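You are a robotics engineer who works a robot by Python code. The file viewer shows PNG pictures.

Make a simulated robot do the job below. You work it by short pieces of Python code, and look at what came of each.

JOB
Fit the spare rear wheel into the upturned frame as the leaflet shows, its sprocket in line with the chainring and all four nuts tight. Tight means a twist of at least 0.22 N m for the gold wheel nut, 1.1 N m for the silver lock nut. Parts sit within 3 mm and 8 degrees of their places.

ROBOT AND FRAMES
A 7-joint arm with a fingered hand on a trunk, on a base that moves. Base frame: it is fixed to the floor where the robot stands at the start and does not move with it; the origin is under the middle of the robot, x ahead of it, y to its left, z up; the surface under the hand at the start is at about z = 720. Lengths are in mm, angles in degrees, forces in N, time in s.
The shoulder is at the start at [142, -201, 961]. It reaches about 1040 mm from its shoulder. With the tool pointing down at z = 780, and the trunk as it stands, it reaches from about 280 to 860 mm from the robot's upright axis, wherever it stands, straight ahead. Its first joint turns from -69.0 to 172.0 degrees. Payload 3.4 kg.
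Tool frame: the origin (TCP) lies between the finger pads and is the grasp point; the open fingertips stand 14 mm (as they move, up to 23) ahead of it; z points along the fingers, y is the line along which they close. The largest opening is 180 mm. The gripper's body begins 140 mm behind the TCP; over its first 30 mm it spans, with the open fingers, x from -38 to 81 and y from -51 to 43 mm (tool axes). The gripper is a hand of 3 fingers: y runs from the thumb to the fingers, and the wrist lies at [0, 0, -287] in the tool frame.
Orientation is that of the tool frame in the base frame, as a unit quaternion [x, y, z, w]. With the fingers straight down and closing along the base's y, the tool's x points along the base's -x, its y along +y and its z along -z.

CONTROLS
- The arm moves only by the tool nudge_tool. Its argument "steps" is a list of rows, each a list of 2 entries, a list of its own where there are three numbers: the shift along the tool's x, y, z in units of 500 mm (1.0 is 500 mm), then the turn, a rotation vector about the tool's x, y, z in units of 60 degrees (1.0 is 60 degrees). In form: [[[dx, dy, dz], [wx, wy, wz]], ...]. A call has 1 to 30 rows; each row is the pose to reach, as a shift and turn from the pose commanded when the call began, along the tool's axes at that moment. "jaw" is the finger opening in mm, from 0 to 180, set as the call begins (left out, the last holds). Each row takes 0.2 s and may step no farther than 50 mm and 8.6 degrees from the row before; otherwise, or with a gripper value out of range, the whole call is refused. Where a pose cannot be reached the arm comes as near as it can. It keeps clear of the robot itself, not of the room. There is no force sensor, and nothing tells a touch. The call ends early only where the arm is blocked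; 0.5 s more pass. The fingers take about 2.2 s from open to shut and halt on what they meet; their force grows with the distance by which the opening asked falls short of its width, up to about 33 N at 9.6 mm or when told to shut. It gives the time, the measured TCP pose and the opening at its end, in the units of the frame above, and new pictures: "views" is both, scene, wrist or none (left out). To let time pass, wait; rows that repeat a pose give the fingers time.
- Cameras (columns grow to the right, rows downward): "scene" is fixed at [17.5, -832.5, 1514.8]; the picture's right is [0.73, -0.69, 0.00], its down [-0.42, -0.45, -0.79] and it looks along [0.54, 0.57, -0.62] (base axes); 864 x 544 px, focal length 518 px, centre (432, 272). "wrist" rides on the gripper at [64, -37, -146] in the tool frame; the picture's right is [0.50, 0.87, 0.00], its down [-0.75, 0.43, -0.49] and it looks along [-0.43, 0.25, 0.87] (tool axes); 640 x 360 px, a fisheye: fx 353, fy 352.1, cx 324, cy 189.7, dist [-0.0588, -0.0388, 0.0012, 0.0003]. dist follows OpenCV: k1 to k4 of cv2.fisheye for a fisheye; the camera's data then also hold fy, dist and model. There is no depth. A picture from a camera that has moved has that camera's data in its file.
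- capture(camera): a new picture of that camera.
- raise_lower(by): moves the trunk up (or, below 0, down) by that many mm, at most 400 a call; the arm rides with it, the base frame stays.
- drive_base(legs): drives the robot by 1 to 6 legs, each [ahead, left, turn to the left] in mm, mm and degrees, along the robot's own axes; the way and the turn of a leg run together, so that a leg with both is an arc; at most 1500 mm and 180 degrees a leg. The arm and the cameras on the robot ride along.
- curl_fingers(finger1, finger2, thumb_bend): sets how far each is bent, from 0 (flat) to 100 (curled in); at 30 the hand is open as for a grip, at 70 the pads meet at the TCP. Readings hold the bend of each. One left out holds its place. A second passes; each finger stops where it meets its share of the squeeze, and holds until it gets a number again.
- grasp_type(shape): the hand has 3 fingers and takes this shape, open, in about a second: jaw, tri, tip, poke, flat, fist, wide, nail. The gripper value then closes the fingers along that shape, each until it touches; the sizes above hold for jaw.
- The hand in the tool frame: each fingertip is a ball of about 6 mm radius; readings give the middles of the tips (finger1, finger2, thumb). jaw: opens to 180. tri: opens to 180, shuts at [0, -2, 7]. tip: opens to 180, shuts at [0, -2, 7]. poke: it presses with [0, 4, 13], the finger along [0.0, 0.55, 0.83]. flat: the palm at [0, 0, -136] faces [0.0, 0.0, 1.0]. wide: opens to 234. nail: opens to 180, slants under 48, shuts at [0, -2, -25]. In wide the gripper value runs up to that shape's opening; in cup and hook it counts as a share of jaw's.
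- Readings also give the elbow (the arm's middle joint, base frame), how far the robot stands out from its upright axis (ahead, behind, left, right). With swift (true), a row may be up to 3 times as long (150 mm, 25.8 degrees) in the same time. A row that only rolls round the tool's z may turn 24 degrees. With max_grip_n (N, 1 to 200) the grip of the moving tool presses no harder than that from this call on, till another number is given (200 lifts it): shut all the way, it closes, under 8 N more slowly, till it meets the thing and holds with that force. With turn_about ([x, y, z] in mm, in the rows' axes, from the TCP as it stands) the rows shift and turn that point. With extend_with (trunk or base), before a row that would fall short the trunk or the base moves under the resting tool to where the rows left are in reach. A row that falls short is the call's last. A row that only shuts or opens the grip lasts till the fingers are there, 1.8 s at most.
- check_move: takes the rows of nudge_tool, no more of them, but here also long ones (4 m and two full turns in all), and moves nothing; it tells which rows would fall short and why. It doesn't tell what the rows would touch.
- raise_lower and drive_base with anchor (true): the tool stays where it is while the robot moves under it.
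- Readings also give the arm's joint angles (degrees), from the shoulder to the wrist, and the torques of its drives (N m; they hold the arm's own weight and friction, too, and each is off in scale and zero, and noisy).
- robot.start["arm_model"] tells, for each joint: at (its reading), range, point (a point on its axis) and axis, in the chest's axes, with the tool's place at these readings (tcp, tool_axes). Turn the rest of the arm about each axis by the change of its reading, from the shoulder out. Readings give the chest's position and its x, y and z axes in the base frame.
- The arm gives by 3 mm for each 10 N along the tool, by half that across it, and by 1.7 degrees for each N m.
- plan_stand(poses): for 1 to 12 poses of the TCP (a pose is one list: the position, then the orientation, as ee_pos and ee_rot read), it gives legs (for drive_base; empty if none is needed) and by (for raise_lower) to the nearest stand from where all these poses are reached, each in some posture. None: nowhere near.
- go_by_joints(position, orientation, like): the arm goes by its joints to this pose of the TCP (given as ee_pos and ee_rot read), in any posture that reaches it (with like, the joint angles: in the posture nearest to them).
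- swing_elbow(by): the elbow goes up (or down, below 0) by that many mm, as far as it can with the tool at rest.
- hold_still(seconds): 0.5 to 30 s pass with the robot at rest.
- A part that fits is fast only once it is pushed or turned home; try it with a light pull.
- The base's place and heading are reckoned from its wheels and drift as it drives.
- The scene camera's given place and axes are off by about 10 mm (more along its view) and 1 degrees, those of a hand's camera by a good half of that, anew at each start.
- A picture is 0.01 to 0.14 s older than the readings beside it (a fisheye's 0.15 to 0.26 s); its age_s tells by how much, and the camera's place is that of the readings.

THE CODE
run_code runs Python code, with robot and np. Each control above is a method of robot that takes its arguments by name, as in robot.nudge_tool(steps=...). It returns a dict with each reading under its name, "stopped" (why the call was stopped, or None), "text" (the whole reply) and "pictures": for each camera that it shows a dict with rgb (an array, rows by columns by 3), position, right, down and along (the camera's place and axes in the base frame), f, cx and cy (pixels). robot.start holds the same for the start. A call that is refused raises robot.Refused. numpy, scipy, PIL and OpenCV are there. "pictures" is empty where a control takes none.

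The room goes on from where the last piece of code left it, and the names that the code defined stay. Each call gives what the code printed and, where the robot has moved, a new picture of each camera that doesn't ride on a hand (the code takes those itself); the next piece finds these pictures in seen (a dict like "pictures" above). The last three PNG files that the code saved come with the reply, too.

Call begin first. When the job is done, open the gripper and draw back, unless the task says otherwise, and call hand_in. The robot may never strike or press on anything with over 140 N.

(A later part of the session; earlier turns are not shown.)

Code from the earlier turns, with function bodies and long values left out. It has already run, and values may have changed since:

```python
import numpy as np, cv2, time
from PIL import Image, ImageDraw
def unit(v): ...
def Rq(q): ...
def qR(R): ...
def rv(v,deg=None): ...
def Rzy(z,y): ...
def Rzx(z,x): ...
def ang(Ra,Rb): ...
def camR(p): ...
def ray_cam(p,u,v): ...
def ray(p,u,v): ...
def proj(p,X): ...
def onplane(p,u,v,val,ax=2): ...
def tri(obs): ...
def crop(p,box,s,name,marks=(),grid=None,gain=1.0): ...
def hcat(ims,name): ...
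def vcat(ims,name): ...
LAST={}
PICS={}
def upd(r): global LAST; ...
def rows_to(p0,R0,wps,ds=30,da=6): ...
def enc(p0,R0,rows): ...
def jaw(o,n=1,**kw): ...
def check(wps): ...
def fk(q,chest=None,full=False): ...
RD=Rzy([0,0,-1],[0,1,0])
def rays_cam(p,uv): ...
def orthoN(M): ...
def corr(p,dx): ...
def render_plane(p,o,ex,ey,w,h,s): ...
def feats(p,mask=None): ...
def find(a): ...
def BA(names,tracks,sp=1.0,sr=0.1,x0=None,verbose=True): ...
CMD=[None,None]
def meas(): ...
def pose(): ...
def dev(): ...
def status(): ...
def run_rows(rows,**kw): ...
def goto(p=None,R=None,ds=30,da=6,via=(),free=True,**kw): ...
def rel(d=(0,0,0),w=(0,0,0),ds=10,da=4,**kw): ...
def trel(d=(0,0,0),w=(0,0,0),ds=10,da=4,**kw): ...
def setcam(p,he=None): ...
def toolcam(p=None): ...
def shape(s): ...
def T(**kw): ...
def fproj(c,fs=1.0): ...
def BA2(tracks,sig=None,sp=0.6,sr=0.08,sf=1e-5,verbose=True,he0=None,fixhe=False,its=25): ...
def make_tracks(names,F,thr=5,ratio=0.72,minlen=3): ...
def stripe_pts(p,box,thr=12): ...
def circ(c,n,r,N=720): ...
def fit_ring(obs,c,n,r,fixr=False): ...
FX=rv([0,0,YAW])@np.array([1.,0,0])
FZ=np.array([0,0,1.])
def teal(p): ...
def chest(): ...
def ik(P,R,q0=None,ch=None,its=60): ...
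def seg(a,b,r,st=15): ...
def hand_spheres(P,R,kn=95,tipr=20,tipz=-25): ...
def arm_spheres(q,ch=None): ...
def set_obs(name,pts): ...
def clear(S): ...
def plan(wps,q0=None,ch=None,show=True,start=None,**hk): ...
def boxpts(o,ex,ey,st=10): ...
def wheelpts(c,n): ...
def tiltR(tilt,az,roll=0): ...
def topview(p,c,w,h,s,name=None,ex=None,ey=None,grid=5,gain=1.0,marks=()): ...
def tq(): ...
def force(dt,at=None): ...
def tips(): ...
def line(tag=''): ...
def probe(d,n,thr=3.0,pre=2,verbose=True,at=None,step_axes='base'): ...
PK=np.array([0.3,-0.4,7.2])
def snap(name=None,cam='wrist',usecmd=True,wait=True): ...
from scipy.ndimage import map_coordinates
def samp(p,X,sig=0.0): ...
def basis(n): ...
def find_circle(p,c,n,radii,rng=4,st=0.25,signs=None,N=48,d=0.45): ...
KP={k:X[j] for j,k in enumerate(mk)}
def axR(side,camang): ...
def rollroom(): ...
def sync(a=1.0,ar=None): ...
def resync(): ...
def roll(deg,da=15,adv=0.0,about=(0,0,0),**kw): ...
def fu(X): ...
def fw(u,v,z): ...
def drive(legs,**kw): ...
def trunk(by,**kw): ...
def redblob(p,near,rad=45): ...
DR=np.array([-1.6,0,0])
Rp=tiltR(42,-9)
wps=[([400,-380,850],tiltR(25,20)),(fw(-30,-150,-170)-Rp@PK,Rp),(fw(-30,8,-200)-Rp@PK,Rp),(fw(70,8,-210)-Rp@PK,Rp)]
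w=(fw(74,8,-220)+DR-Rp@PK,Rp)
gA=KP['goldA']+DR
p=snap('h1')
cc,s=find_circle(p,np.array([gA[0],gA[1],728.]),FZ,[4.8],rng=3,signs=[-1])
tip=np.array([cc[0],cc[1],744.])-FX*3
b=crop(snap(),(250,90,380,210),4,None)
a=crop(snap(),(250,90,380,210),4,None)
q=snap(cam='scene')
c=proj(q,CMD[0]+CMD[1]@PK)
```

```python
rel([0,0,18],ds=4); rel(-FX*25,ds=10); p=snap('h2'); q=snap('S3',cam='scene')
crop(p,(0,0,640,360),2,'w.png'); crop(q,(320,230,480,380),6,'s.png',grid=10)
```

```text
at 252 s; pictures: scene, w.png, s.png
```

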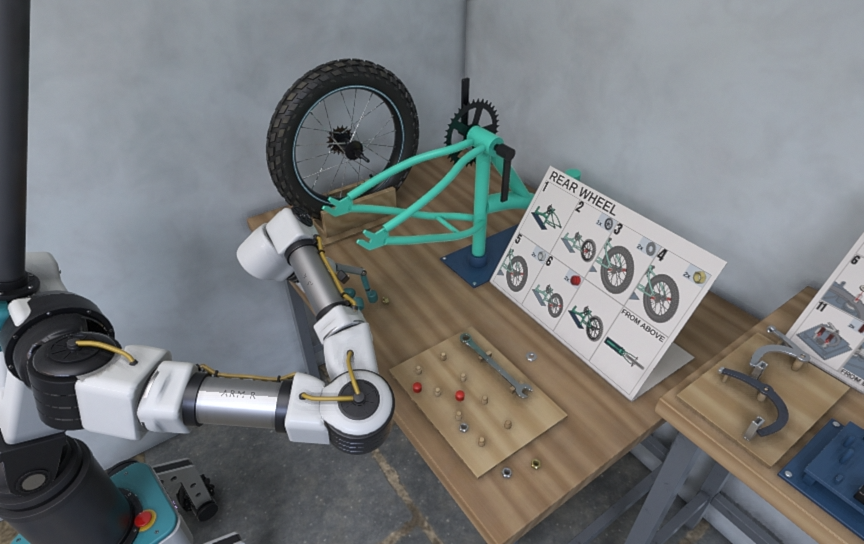

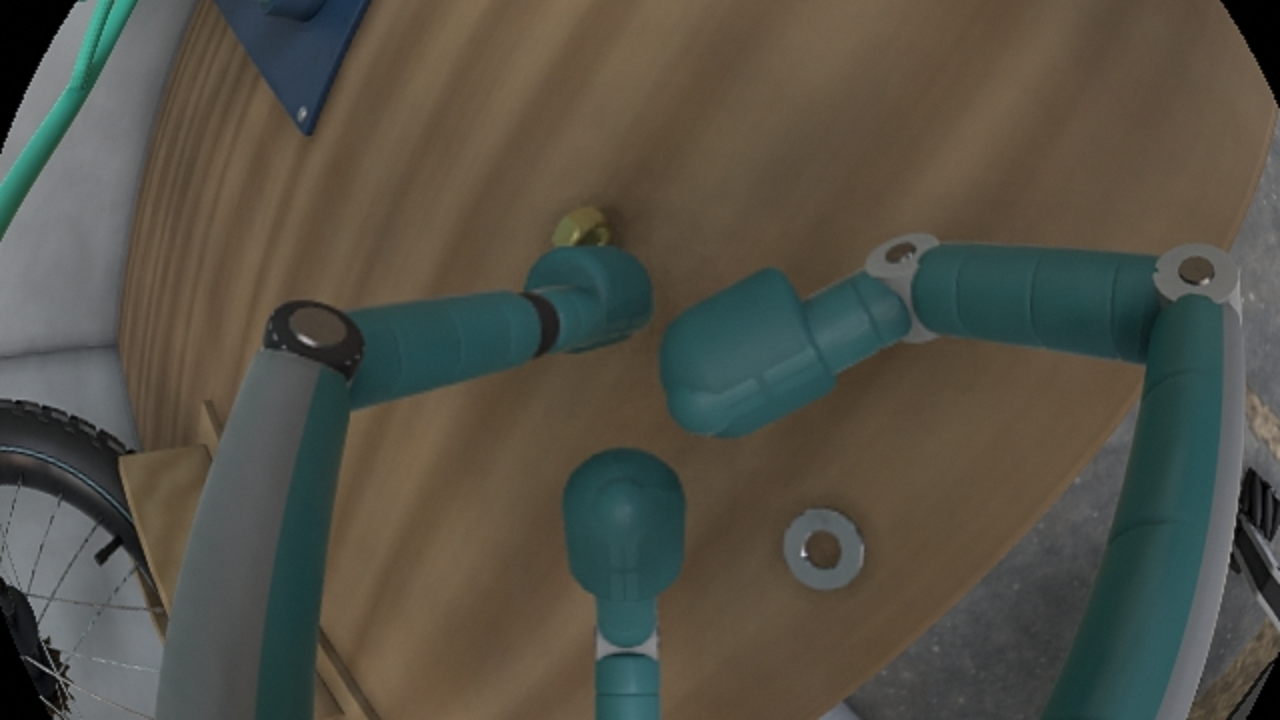

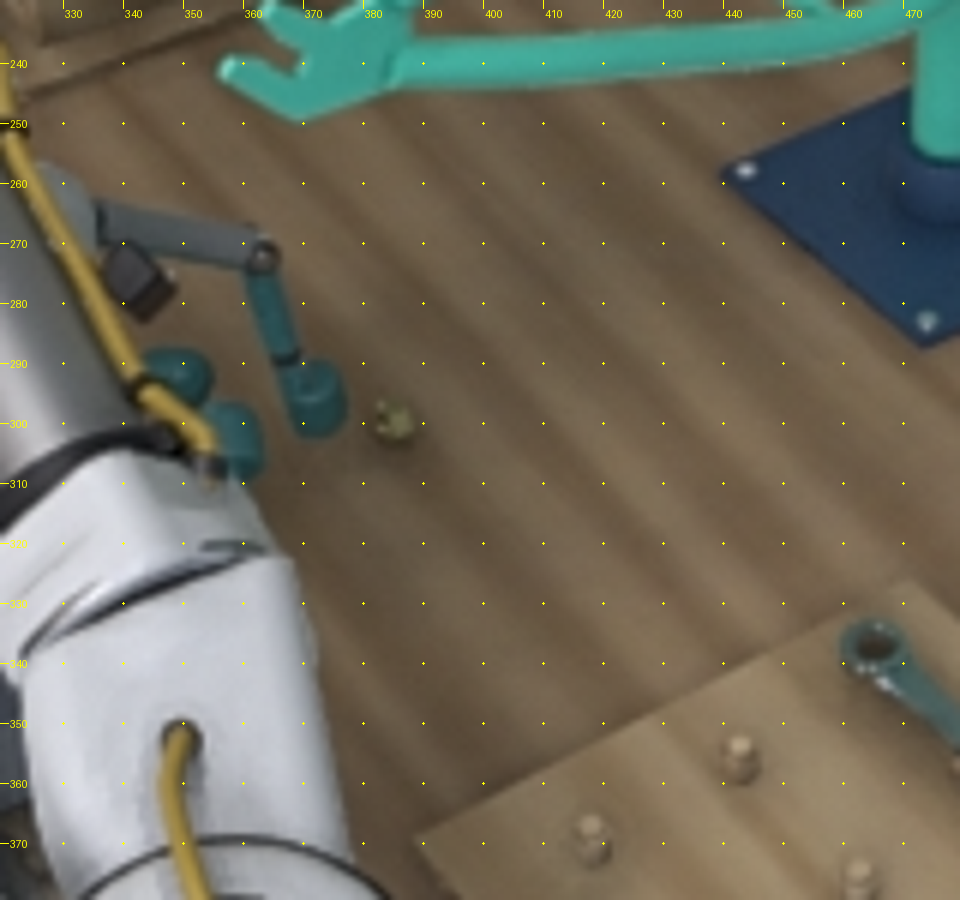

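```python
def goldblob(p,near,rad=30):
    h=cv2.cvtColor(p['rgb'],cv2.COLOR_RGB2LAB).astype(float); a=p['rgb'].astype(float)+1
    s=cv2.GaussianBlur((a[...,1]-0.5*a[...,0]-0.5*a[...,2])/(a.mean(-1)+15),(0,0),0.8)
    m=cv2.morphologyEx((s>0.075).astype(np.uint8),cv2.MORPH_CLOSE,np.ones((5,5))); m[(a[...,2]>a[...,0])]=0
    n,lab,st,cen=cv2.connectedComponentsWithStats(m); uv=proj(p,near)
    ks=[k for k in range(1,n) if st[k,4]>20]
    if not ks: return None,None
    i=min(ks,key=lambda k:np.linalg.norm(cen[k]-uv)); pts=np.column_stack(np.nonzero(lab==i))[:,::-1]
    hull=cv2.convexHull(pts.astype(np.int32)); M=cv2.moments(hull); return np.array([M['m10']/M['m00'],M['m01']/M['m00']]),st[i]
rel(-FX*14,ds=10); p=snap('h3'); uv,st=goldblob(p,gA-FX*10); gn=onplane(p,*uv,727.5); print(uv,st,gn,fu(gn))
crop(p,(240,60,360,160),8,'w.png',marks=[uv],gain=1.5)
```

```text
[277.48 103.18] [263  90  29  27 551] [ 536.96 -124.71  727.5 ] [  65.57   10.39 -242.1 ]
at 254 s; pictures: scene, w.png
```

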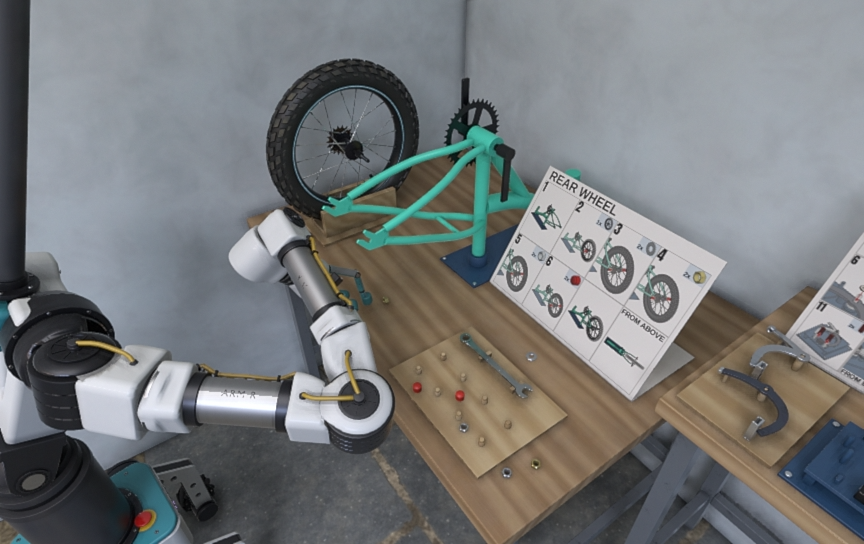

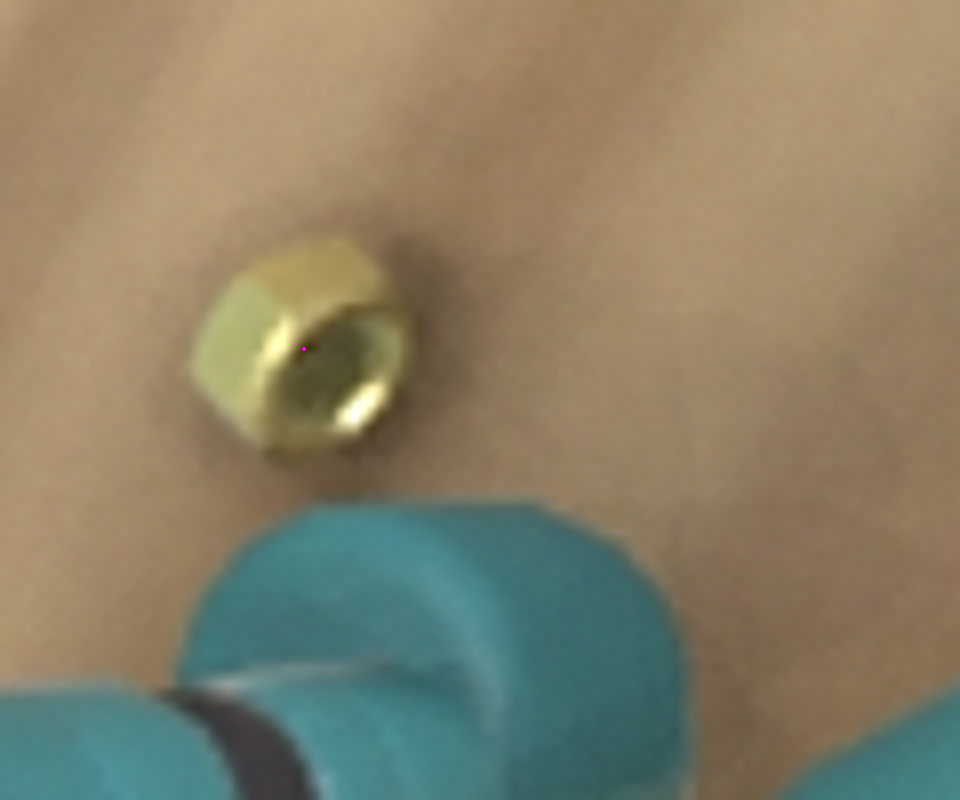

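```python
def tipgo(t,R=None,**kw):
    R=pose()[1] if R is None else R
    return goto(np.array(t,float)-R@PK,R,free=False,**kw)
s=np.array([gn[0],gn[1],730.])
tipgo(s-FX*30,ds=6); tipgo(s-FX*9,ds=2); a=crop(snap(),(240,70,360,190),4,None,gain=1.4)
tipgo(s-FX*22,ds=5); b=crop(snap('h4'),(240,70,360,190),4,None,gain=1.4); hcat([a,b],'w.png')
```

```text
at 260 s; pictures: scene, w.png
```

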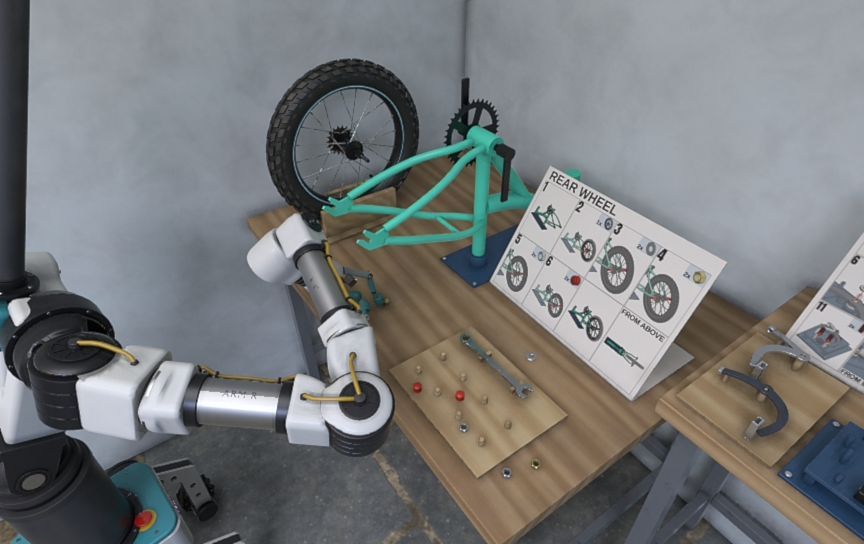

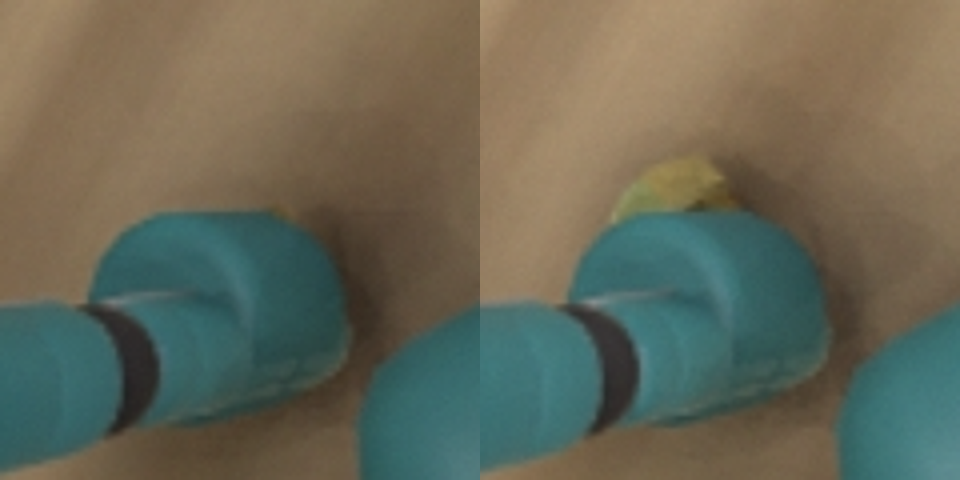

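```python
tipgo(s-FX*42+[0,0,10],ds=8); p=snap('h5'); uv,st=goldblob(p,gn); gn2=onplane(p,*uv,727.5); print(uv,st,gn2,fu(gn2),fu(gn))
crop(p,(240,60,360,160),8,'w.png',marks=[uv],gain=1.5)
```

```text
[280.33 107.45] [265  91  30  34 673] [ 535.3  -124.33  727.5 ] [  63.87   10.51 -242.1 ] [  65.57   10.39 -242.1 ]
at 261 s; pictures: scene, w.png
```

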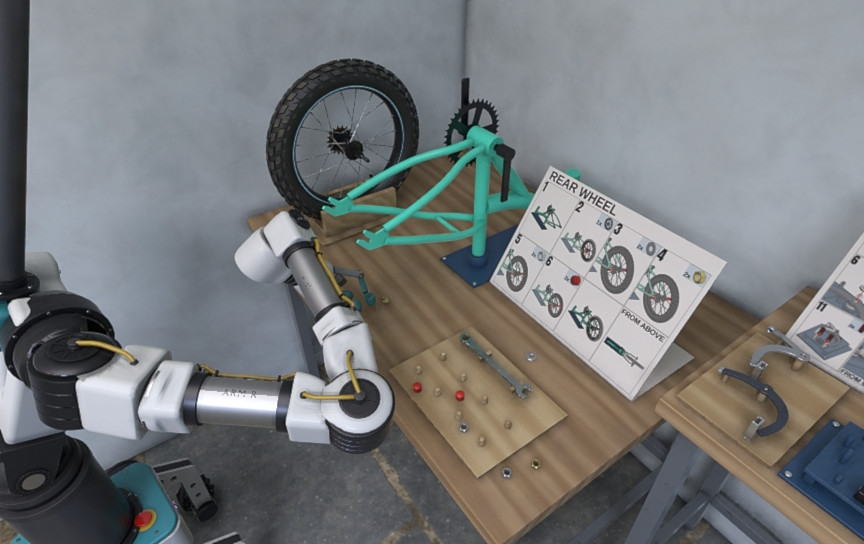

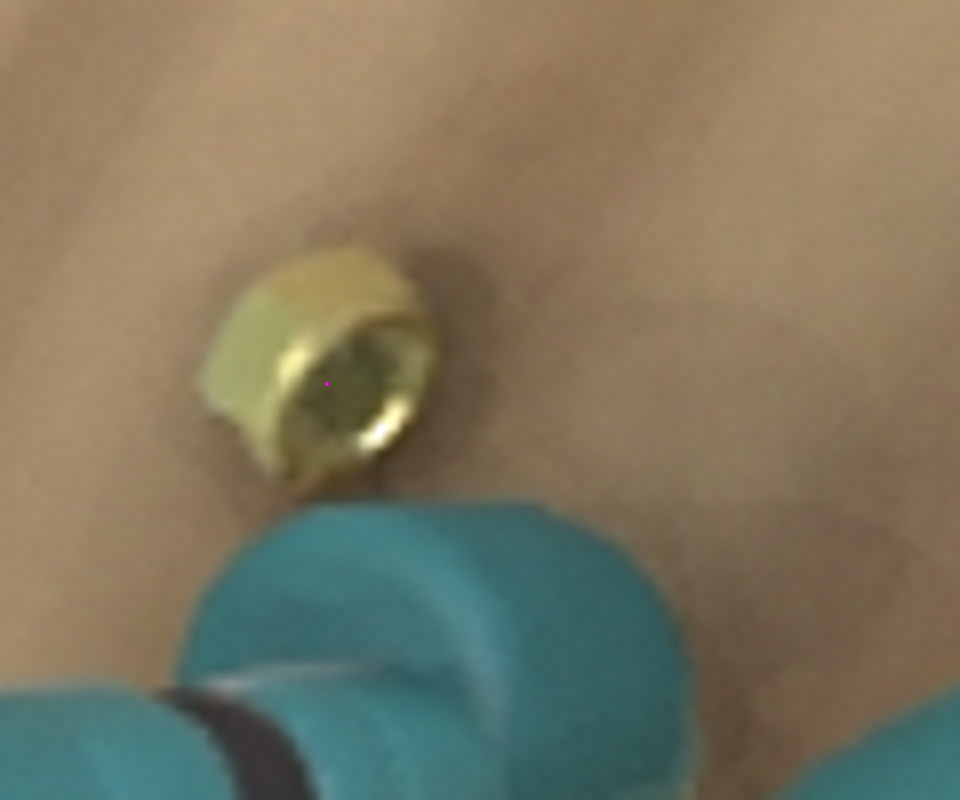

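```python
s=np.array([gn2[0],gn2[1],732.5])
tipgo(s-FX*22,ds=6); tipgo(s+FX*3,ds=2); rel([0,0,8],ds=4)
tipgo(s-FX*30+[0,0,10],ds=8); p=snap('h6'); uv,st=goldblob(p,gn); gn3=onplane(p,*uv,724); print(uv,st,gn3,fu(gn3))
crop(p,(240,60,360,160),8,'w.png',marks=[uv],gain=1.5)
```

```text
Traceback (most recent call last):
  File "code54", line 4, in <module>
    tipgo(s-FX*30+[0,0,10],ds=8); p=snap('h6'); uv,st=goldblob(p,gn); gn3=onplane(p,*uv,724); print(uv,st,gn3,fu(gn3))
                                                      ~~~~~~~~^^^^^^
  File "code51", line 10, in goldblob
    hull=cv2.convexHull(pts.astype(np.int32)); M=cv2.moments(hull); return np.array([M['m10']/M['m00'],M['m01']/M['m00']]),st[i]
                                                                                     ~~~~~~~~^~~~~~~~~
ZeroDivisionError: float division by zero
at 268 s; pictures: scene
```

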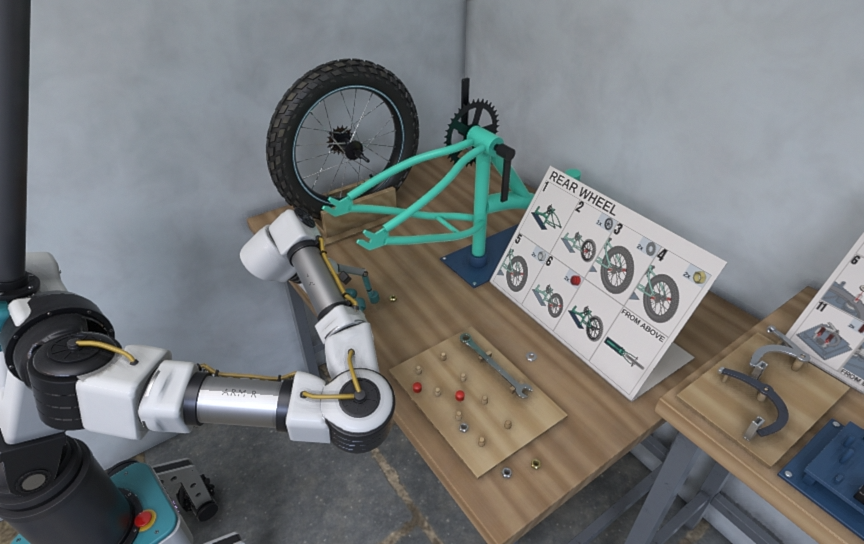

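```python
p=PICS['h6']; cc,sc_=find_circle(p,np.array([gA[0]+2,gA[1],728.]),FZ,[4.8],rng=8,st=.4,signs=[-1]); print(cc,fu(cc),sc_)
hcat([crop(p,(230,60,350,160),6,None,gain=1.5,marks=[proj(p,cc)]),topview(p,cc,40,40,15,gain=1.5)],'w.png')
```

```text
[ 554.52 -129.92  728.  ] [  83.72    7.87 -241.6 ] 5.154246027386602
at 268 s; pictures: w.png
```

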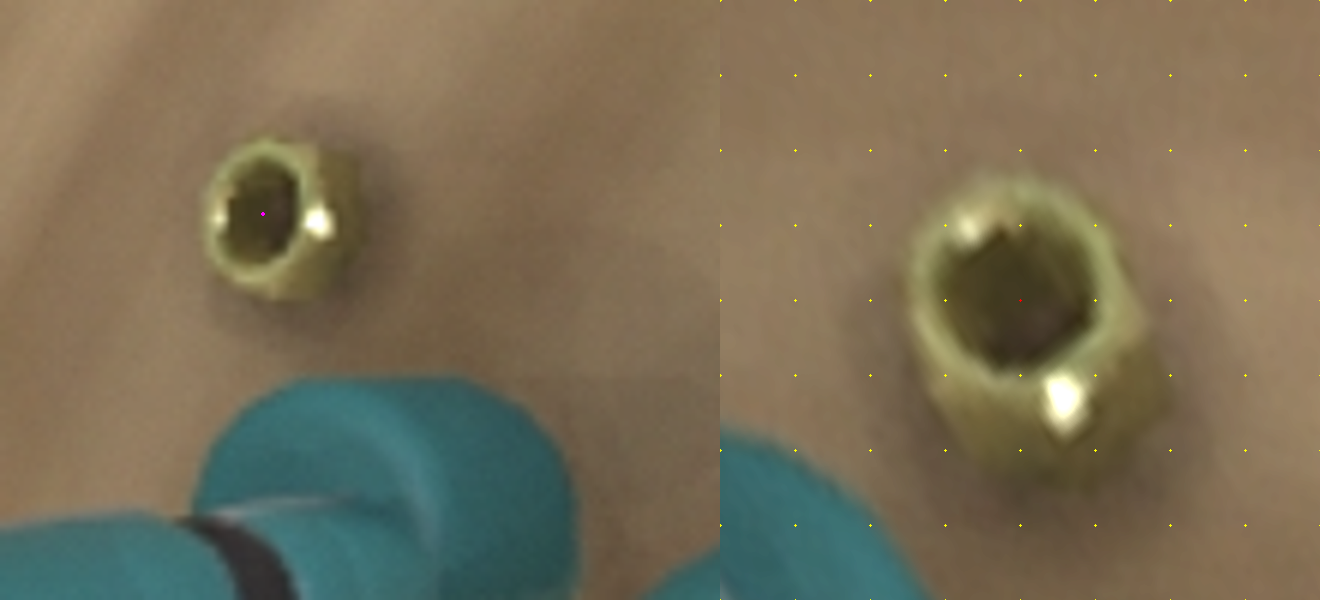

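```python
GT=fw(-45,-138,0); GT[2]=728
nut=cc.copy(); d=unit(GT-nut)
st=nut-d*20
plan([(np.array([st[0],st[1],745])-Rp@PK,Rp)],kn=90,tipz=-46,tipr=10)
tipgo([st[0],st[1],744],ds=10); tipgo([st[0],st[1],727.3],ds=4); t0=tq(); a=crop(snap(),(260,80,400,200),4,None,gain=1.3)
tipgo(np.array([st[0],st[1],727.3])+d*31,ds=3); print(force(tq()-t0)); b=crop(snap(),(260,80,400,200),4,None,gain=1.3)
rel(-d*8,ds=4); p=snap(); ex=nut+d*25
nut,sc_=find_circle(p,ex,FZ,[4.8],rng=8,st=.4,signs=[-1]); print(fu(nut),fu(ex),sc_)
hcat([a,b,crop(p,(260,80,400,200),4,None,gain=1.3,marks=[proj(p,nut)])],'w.png')
```

```text
ikerr 0.0 q [ 100.   46.  -65.  116. -134.   93.   68.] {'palm': (32, 'frame'), 'cam': (43, 'frame'), 'fing': (34, 'table'), 'upper': (141, 'table'), 'elbow': (101, 'table'), 'fore': (36, 'frame'), 'wrist': (27, 'frame')}
[-0.44 -0.03  1.34]
[  68.21  -12.3  -241.6 ] [  67.18  -10.87 -241.6 ] 4.224294864129309
at 277 s; pictures: scene, w.png
```

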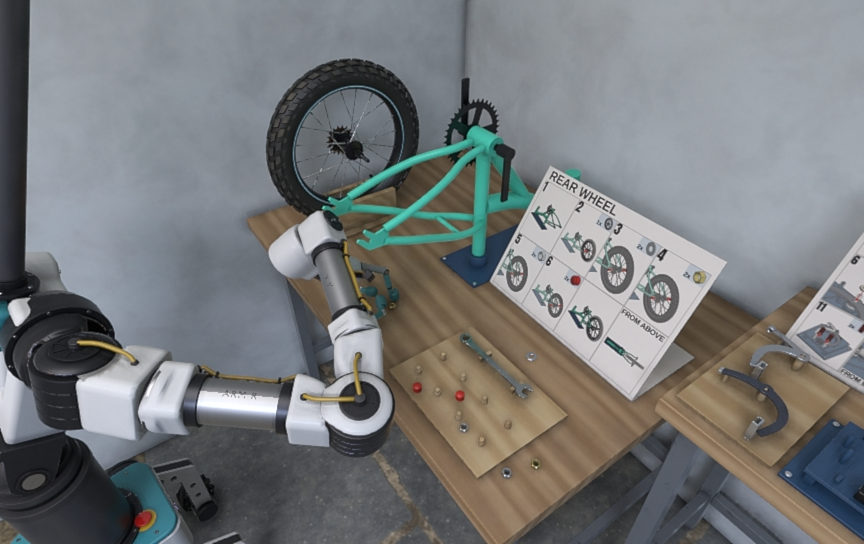

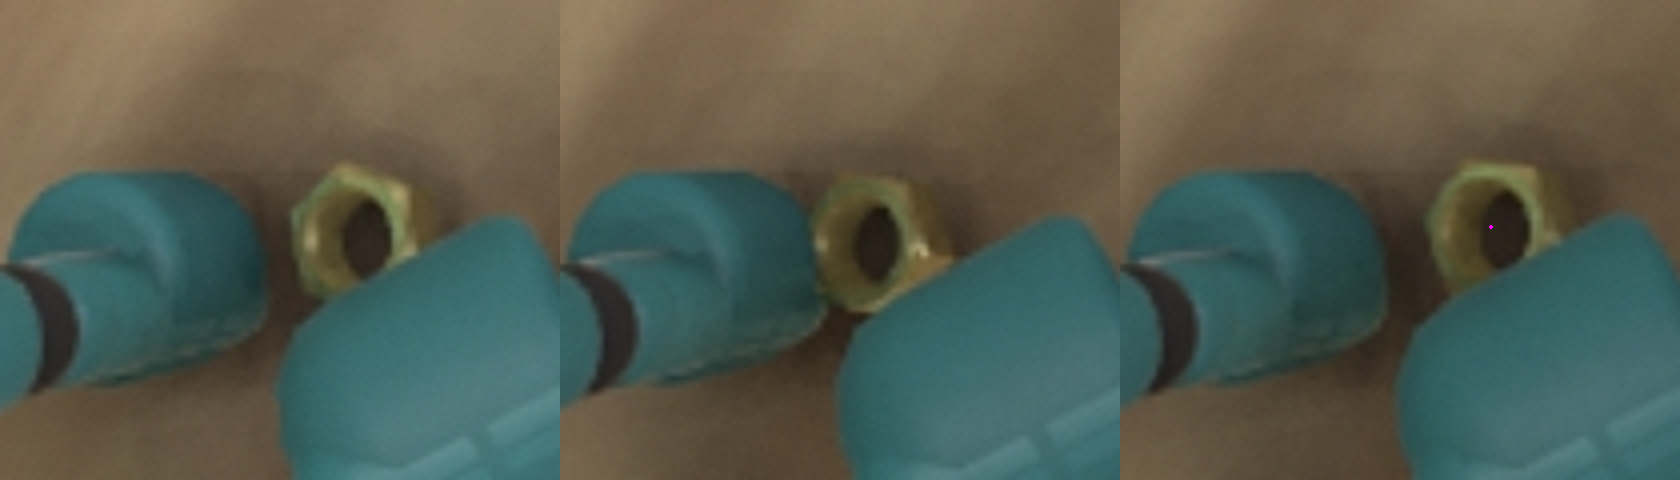

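```python
ims=[]
for i in range(10):
    dist=np.linalg.norm(GT-nut)
    if dist<4: break
    d=unit(GT-nut); stp=min(22,dist); st=nut-d*20; st[2]=727.3
    tipgo(st,ds=4); r=tipgo(st+d*(6+stp),ds=3.5); rel(-d*5,ds=5); p=snap(); ex=nut+d*stp
    nut,sc_=find_circle(p,ex,FZ,[4.8],rng=8,st=.4,signs=[-1]); print(fu(nut),fu(ex)-fu(nut),round(sc_,1),LAST['elbow'],dev()[0])
    ims.append(crop(p,(290,90,390,180),3.5,None,gain=1.3,marks=[proj(p,nut)]))
    if np.linalg.norm(nut-ex)>6.5 or sc_<3.2 or r.get('bad'): break
vcat([hcat(ims[:5],None)]+([hcat(ims[5:],None)] if len(ims)>5 else []),'w.png')
```

```text
[  54.98  -29.74 -241.6 ] [-1.5  1.1  0. ] 4.4 [216.9, -451.3, 898.6] [-1.14  1.94 -0.18]
[  43.18  -47.77 -241.6 ] [-3.12  1.86  0.  ] 4.2 [200.6, -462.6, 902.7] [-1.31  0.67 -1.28]
[  33.04  -65.37 -241.6 ] [-5.23  1.87  0.  ] 4.2 [177.9, -478.1, 908.8] [-0.48 -0.16 -0.98]
[  20.23  -82.89 -241.6 ] [-3.3   2.54  0.  ] 4.3 [159.4, -493.7, 911.1] [-0.92  0.4  -0.38]
[   5.72  -99.26 -241.6 ] [-2.29  2.17  0.  ] 4.2 [137.3, -506.1, 918.0] [ 0.05  1.08 -1.58]
[  -7.89 -115.37 -241.6 ] [-3.88  2.76  0.  ] 4.3 [112.7, -517.0, 922.6] [-0.36  0.66 -1.08]
[ -22.88 -130.55 -241.6 ] [-3.79  3.72  0.  ] 3.9 [88.5, -531.5, 933.9] [-0.96  0.75  0.42]
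[ -45.79 -142.45 -241.6 ] [2.06 4.88 0.  ] 2.2 [66.6, -533.4, 939.8] [-2.46  0.56 -1.68]
at 309 s; pictures: scene, w.png
```

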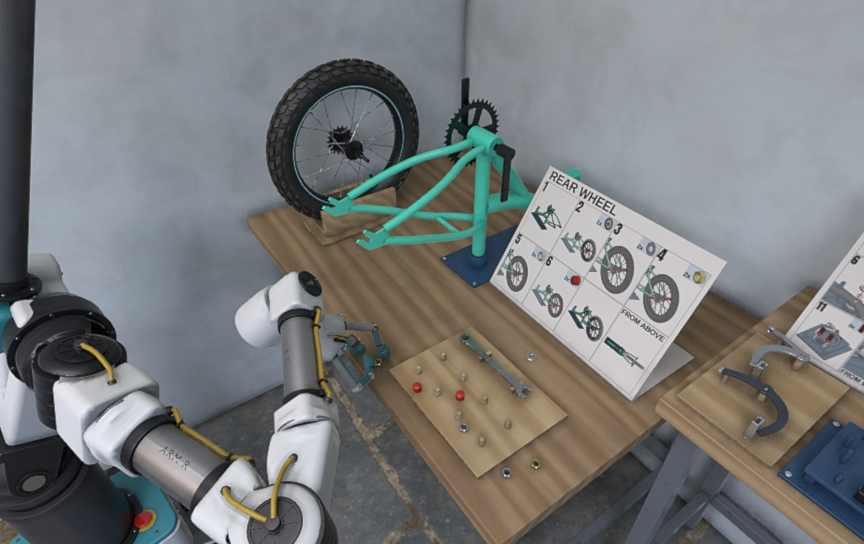

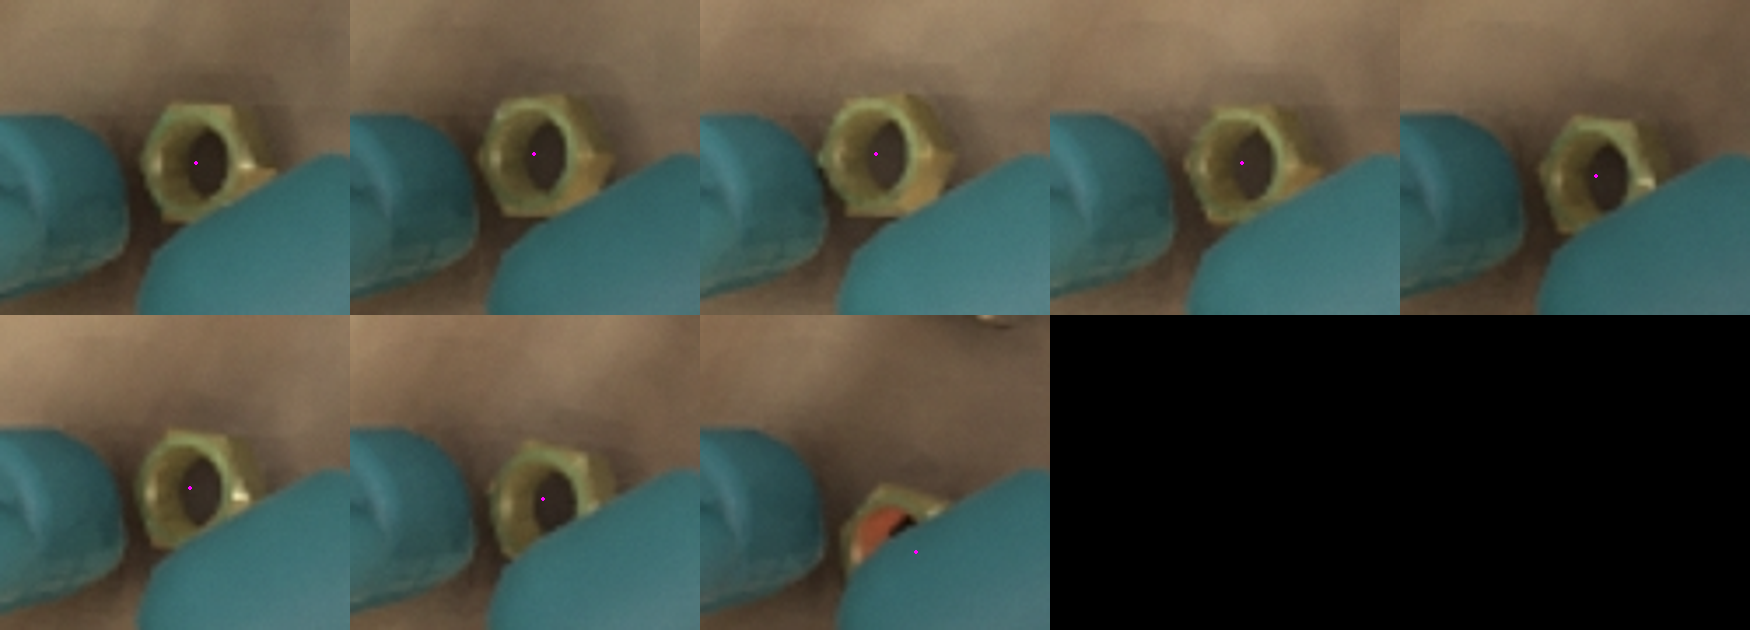

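```python
rel([0,0,25],ds=6); rel([0,-20,45],ds=15); shape('jaw'); jaw(36,2)
Rn=rv(FX,4)@rv([0,0,81])@RD
g0=fw(-41,-140,0); g0[2]=724
wps=[([400,-330,830],tiltR(15,20)),([395,-290,790],Rn),(g0-Rn[:,2]*40,Rn)]
plan(wps,kn=80,tipz=7,tipr=25); plan(wps+[(g0-Rn[:,2]*10,Rn)],kn=80,tipz=7,tipr=25)
goto(*wps[-1],via=wps[:-1],ds=15,da=5); p=snap('i0'); status()
cc,sc_=find_circle(p,g0+[0,0,4],FZ,[4.8],rng=8,st=.4,signs=[-1]); print(fu(cc),sc_)
hcat([crop(p,(250,70,380,200),5,None,gain=1.3,marks=[proj(p,cc)]),topview(p,cc,40,40,16,gain=1.3)],'w.png')
```

```text
ikerr 0.1 q [103.  66. -61. 103. -88. 106.  45.] {'palm': (39, 'frame'), 'cam': (127, 'frame'), 'fing': (42, 'table'), 'upper': (214, 'table'), 'elbow': (174, 'table'), 'fore': (61, 'frame'), 'wrist': (52, 'frame')}
ikerr 0.1 q [100.  67. -62. 104. -90. 102.  45.] {'palm': (39, 'frame'), 'cam': (127, 'frame'), 'fing': (12, 'table'), 'upper': (211, 'table'), 'elbow': (173, 'table'), 'fore': (48, 'frame'), 'wrist': (33, 'frame')}
t 320.1 pos [ 408.4 -258.5  762.4] z [ 0.01  0.07 -1.  ] y [-0.99  0.15  0.  ] dev [-0.15  1.24 -1.1 ] [-0.01  0.02  0.12] open 34.6 q [103.3, 66.0, -61.7, 104.0, -87.5, 105.6, 46.3] elbow [151.0, -502.2, 938.9]
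[ -43.27 -140.24 -241.6 ] 5.226116073569844
at 320 s; pictures: scene, w.png
```

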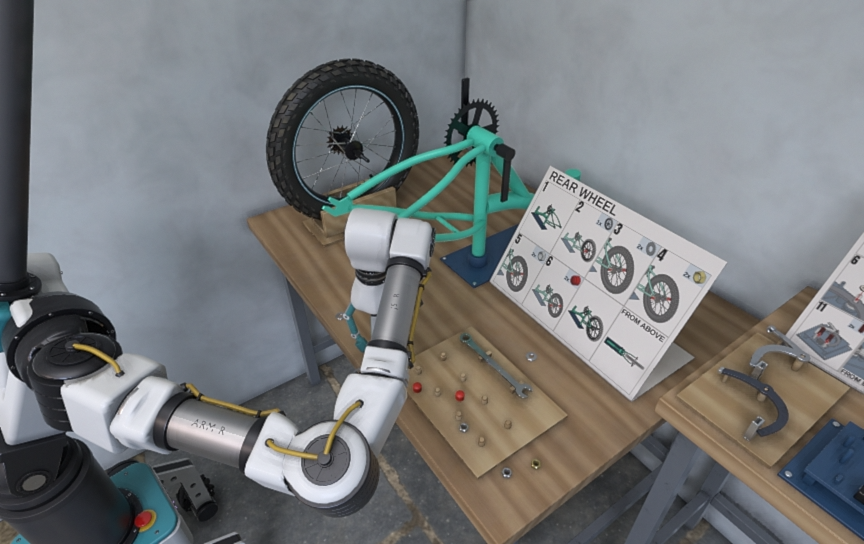

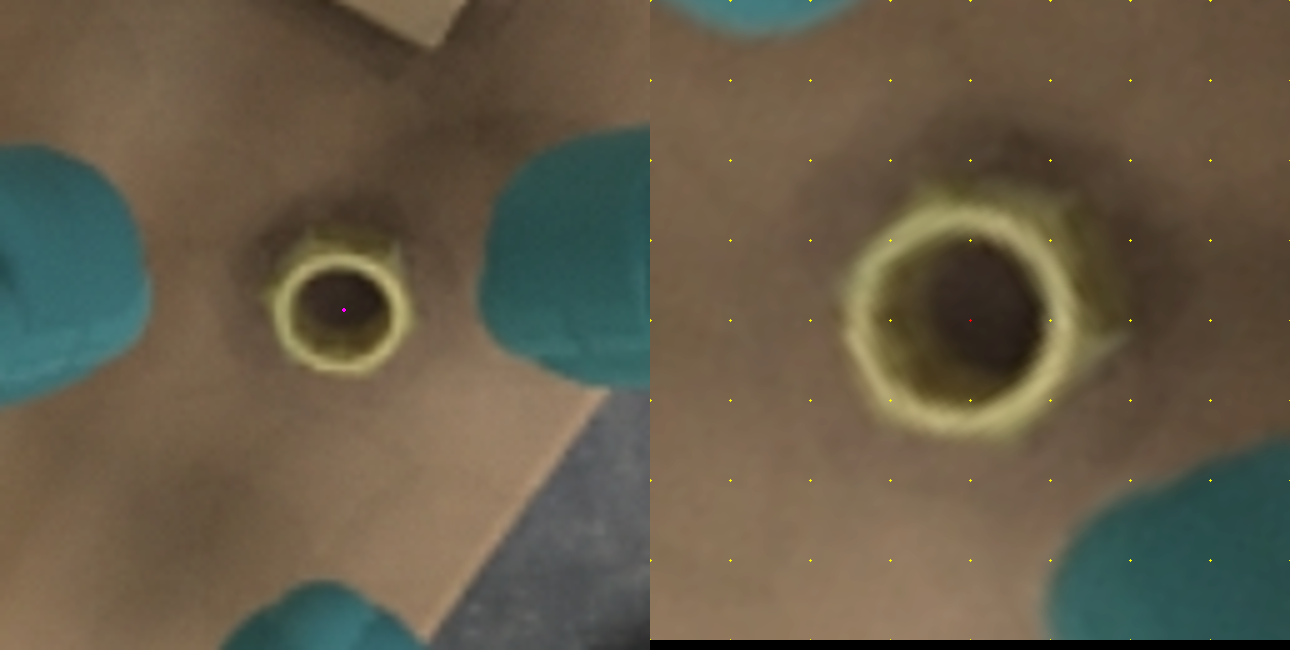

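```python
src10=r'''
def hexcorners(c,n,a,th,af=15.0):
    n=unit(n); a=unit(a-n*(a@n)); b=np.cross(n,a); t=np.radians(th+30+60*np.arange(6))
    return c+af/np.sqrt(3)*(np.cos(t)[:,None]*a+np.sin(t)[:,None]*b)
def fit_hex(p,top,n,a,h=8.0,af=15.0,ok=None):
    """top: centre of the near face, n: its outward normal; gives the angle (about n, from a) of a flat's normal"""
    n=unit(n); im=cv2.GaussianBlur(p['rgb'].astype(np.float32),(0,0),0.5); sc=[]; ths=np.arange(-30,30,1.0); hulls=[]
    for th in ths:
        P=np.vstack([hexcorners(top-n*0.9,n,a,th,af),hexcorners(top-n*(h-0.9),n,a,th,af)])
        hu=cv2.convexHull(proj(p,P).astype(np.float32))[:,0]; hulls.append(hu); pts=[];nr=[]
        for i in range(len(hu)):
            A,B=hu[i],hu[(i+1)%len(hu)]; L=np.linalg.norm(B-A)
            if L<1: continue
            t=np.arange(0.25,L,0.5)/L; pts.append(A+t[:,None]*(B-A)); nr.append(np.tile([(B-A)[1]/L,-(B-A)[0]/L],(len(t),1)))
        pts=np.vstack(pts); nr=np.vstack(nr)
        S=lambda q:np.stack([map_coordinates(im[...,k],[q[:,1],q[:,0]],order=1,mode='nearest') for k in range(3)],-1)
        A,B=S(pts+nr*.8),S(pts-nr*.8); df=A-B; ch=df-df.mean(-1,keepdims=True)
        g=np.sqrt(np.linalg.norm(df,axis=1)+2*np.linalg.norm(ch,axis=1)+1)
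        m=~((A[:,1]>A[:,0]*1.25)&(A[:,2]>A[:,0]*1.25))&~((B[:,1]>B[:,0]*1.25)&(B[:,2]>B[:,0]*1.25))
        sc.append(g[m].mean() if m.sum()>10 else 0)
    sc=np.array(sc); s2=np.convolve(np.tile(sc,3),np.ones(5)/5,'same')[60:120]; i=s2.argmax()
    return ths[i],s2.max()-s2.min(),hulls[i]
def draw_poly(im,box,s,pts,col=(255,0,255),closed=True):
    d=ImageDraw.Draw(im); q=[((x-box[0]+.5)*s,(y-box[1]+.5)*s) for x,y in pts]
    d.line(q+([q[0]] if closed else []),fill=col,width=1); return im
def around(p,X,r=30):
    c=np.round(proj(p,X)).astype(int); return (c[0]-r,c[1]-r,c[0]+r,c[1]+r)
'''
open('util10.py','w').write(src10); exec(src10)
cc,sc_=find_circle(p,cc,FZ,[5.3,7.2],rng=2,signs=[-1,1]); 
thumbdir=-pose()[1][:,1]
th,q_,hu=fit_hex(p,cc,FZ,thumbdir); print(fu(cc),th,q_)
box=around(p,cc); a=draw_poly(crop(p,box,10,None,gain=1.3,marks=[proj(p,cc)]),box,10,hu)
roll(-th); Rn=pose()[1]
tgt=np.array([cc[0],cc[1],727.3])-Rn@[0,0,7.3]
goto(tgt-Rn[:,2]*7,Rn,ds=6,free=False,jaw=28); t0=tq(); goto(tgt,Rn,ds=2,free=False); print(force(tq()-t0),dev())
hcat([a,crop(snap('i1'),(250,90,380,210),5,None,gain=1.3)],'w.png')
```

```text
[ -43.3  -139.68 -241.6 ] -15.0 0.5154061317443839
[ 0.06 -0.12  2.63] (array([-0.79, -2.11,  0.92]), array([ 0.11, -0.21,  0.27]))
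at 324 s; pictures: scene, w.png
```

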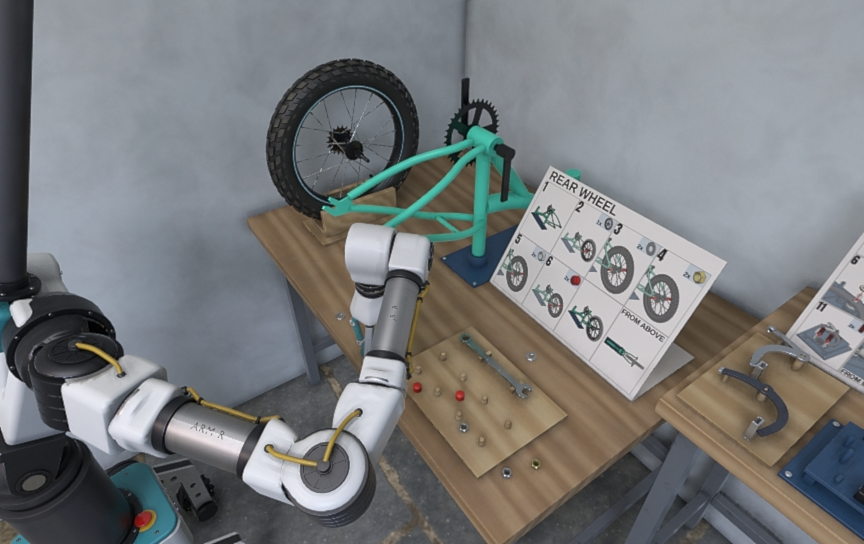

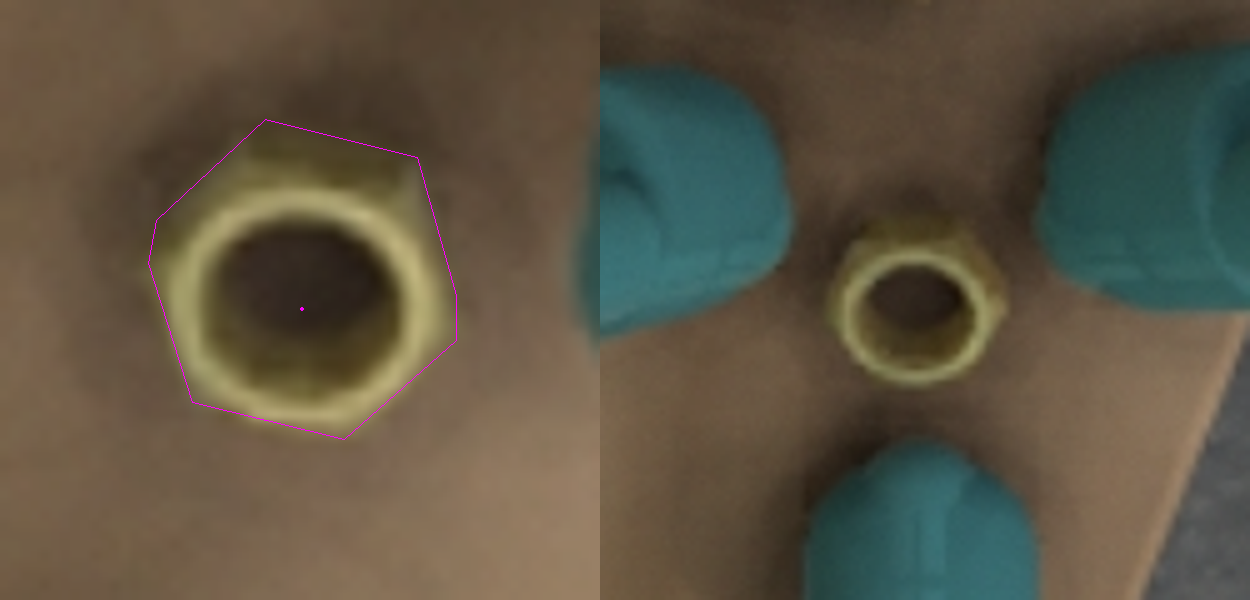

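```python
rel([0,0,0.5]); jaw(0,1,max_grip_n=6); line(); a=crop(snap('i2'),(250,90,380,210),5,None,gain=1.3); ZG=pose()[0][2]
rel([0,0,8],ds=4); rel([0,-5,22],ds=8); line(); b=crop(snap('i3'),(250,90,380,210),5,None,gain=1.3); hcat([a,b],'w.png')
```

```text
cmd [ 406.69 -257.19  735.08] dev [ 0.01 -1.11 -0.58] tq [14.79  3.5   9.24 -0.04  0.98 -0.29  0.07] tips [ 10.6   6.3   7.   -9.6   6.1   7.6   0.2 -10.5   7.3] o 13.5
 cmd [ 406.69 -262.19  765.08] dev [-0.69 -0.41 -0.18] tq [16.14  3.04  9.53 -0.77  1.16  0.    0.16] tips [ 10.6   6.3   7.   -9.6   6.1   7.6   0.2 -10.5   7.3] o 12.3
at 329 s; pictures: scene, w.png
```

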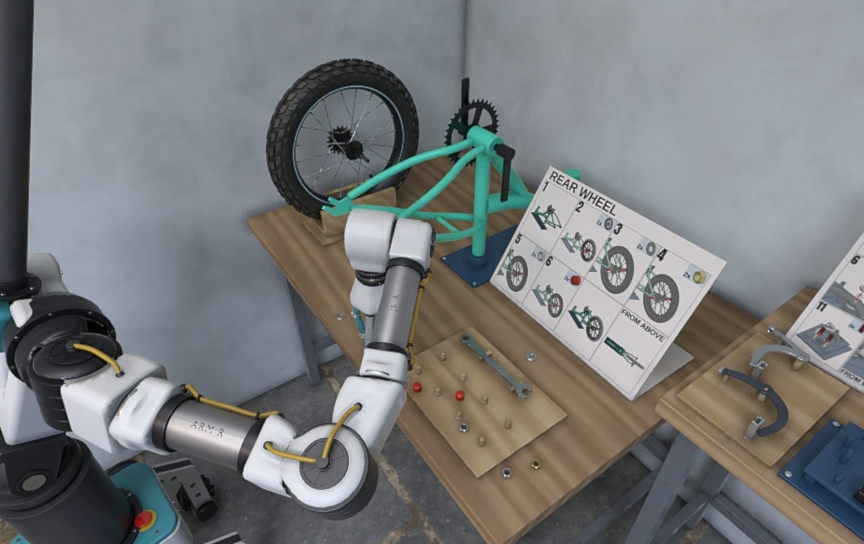

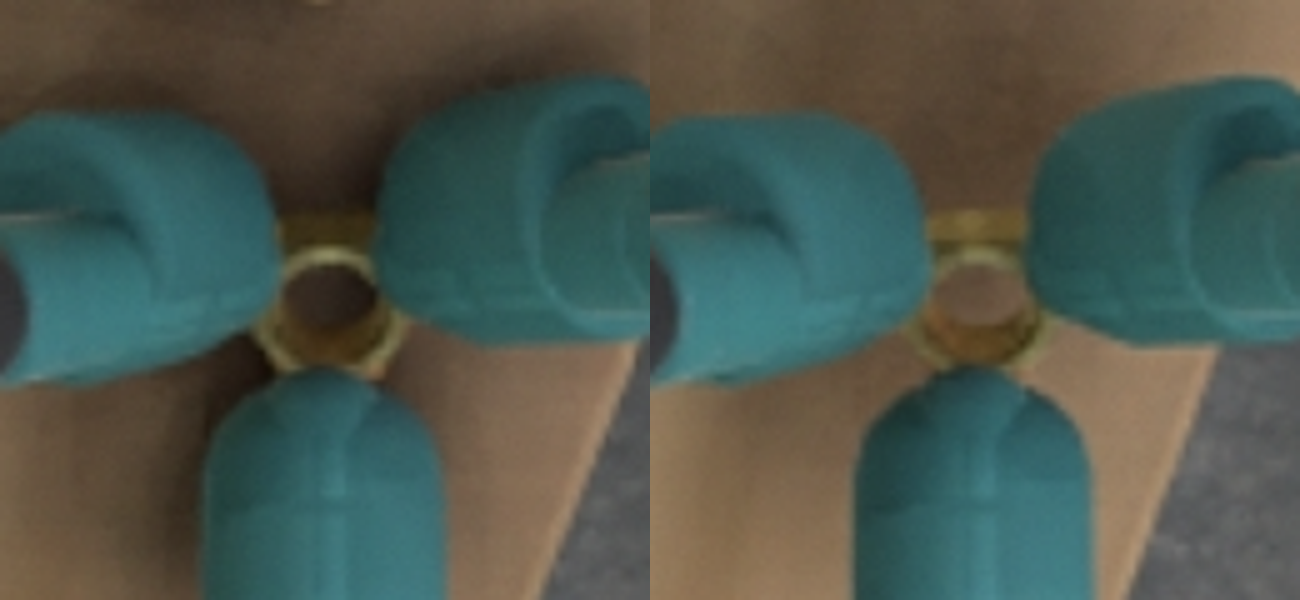

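```python
t=fw(38,-242,0)+DR; Rc=pose()[1]; tp=np.array([t[0],t[1],0])-Rc@[0,0,7.3]
plan([([tp[0],tp[1],770],Rc),([tp[0],tp[1],742],Rc)],kn=80,tipz=7,tipr=20)
goto([tp[0],tp[1],770],ds=15); goto([tp[0],tp[1],ZG+7+5],ds=6,free=False)
if probe([0,0,-1],10,thr=2.0) is not None:
    rel([0,0,1]); jaw(24,2); rel([0,0,12],ds=4); rel([0,0,35],ds=12)
p=snap('i4'); cc,s_=find_circle(p,np.array([t[0],t[1],735.]),FZ,[5.3,7.2],rng=4,signs=[-1,1]); KP['goldA']=cc-DR; print(fu(KP['goldA']),s_)
crop(p,(0,0,640,360),1.5,'w.png',marks=[proj(p,cc)])
```

```text
ikerr 0.0 q [102.  67. -62.  84. -93. 104.  39.] {'palm': (57, 'frame'), 'cam': (143, 'table'), 'fing': (21, 'table'), 'upper': (219, 'table'), 'elbow': (180, 'table'), 'fore': (76, 'frame'), 'wrist': (57, 'frame')}
touch at [ 470.07 -370.58  742.08] F [ 0.21 -0.29  2.97] hist [-0.5, 1.5, 3.0] dev [-0.77 -0.62  0.72]
[  36.87 -242.28 -234.6 ] 4.906672643558382
at 340 s; pictures: scene, w.png
```

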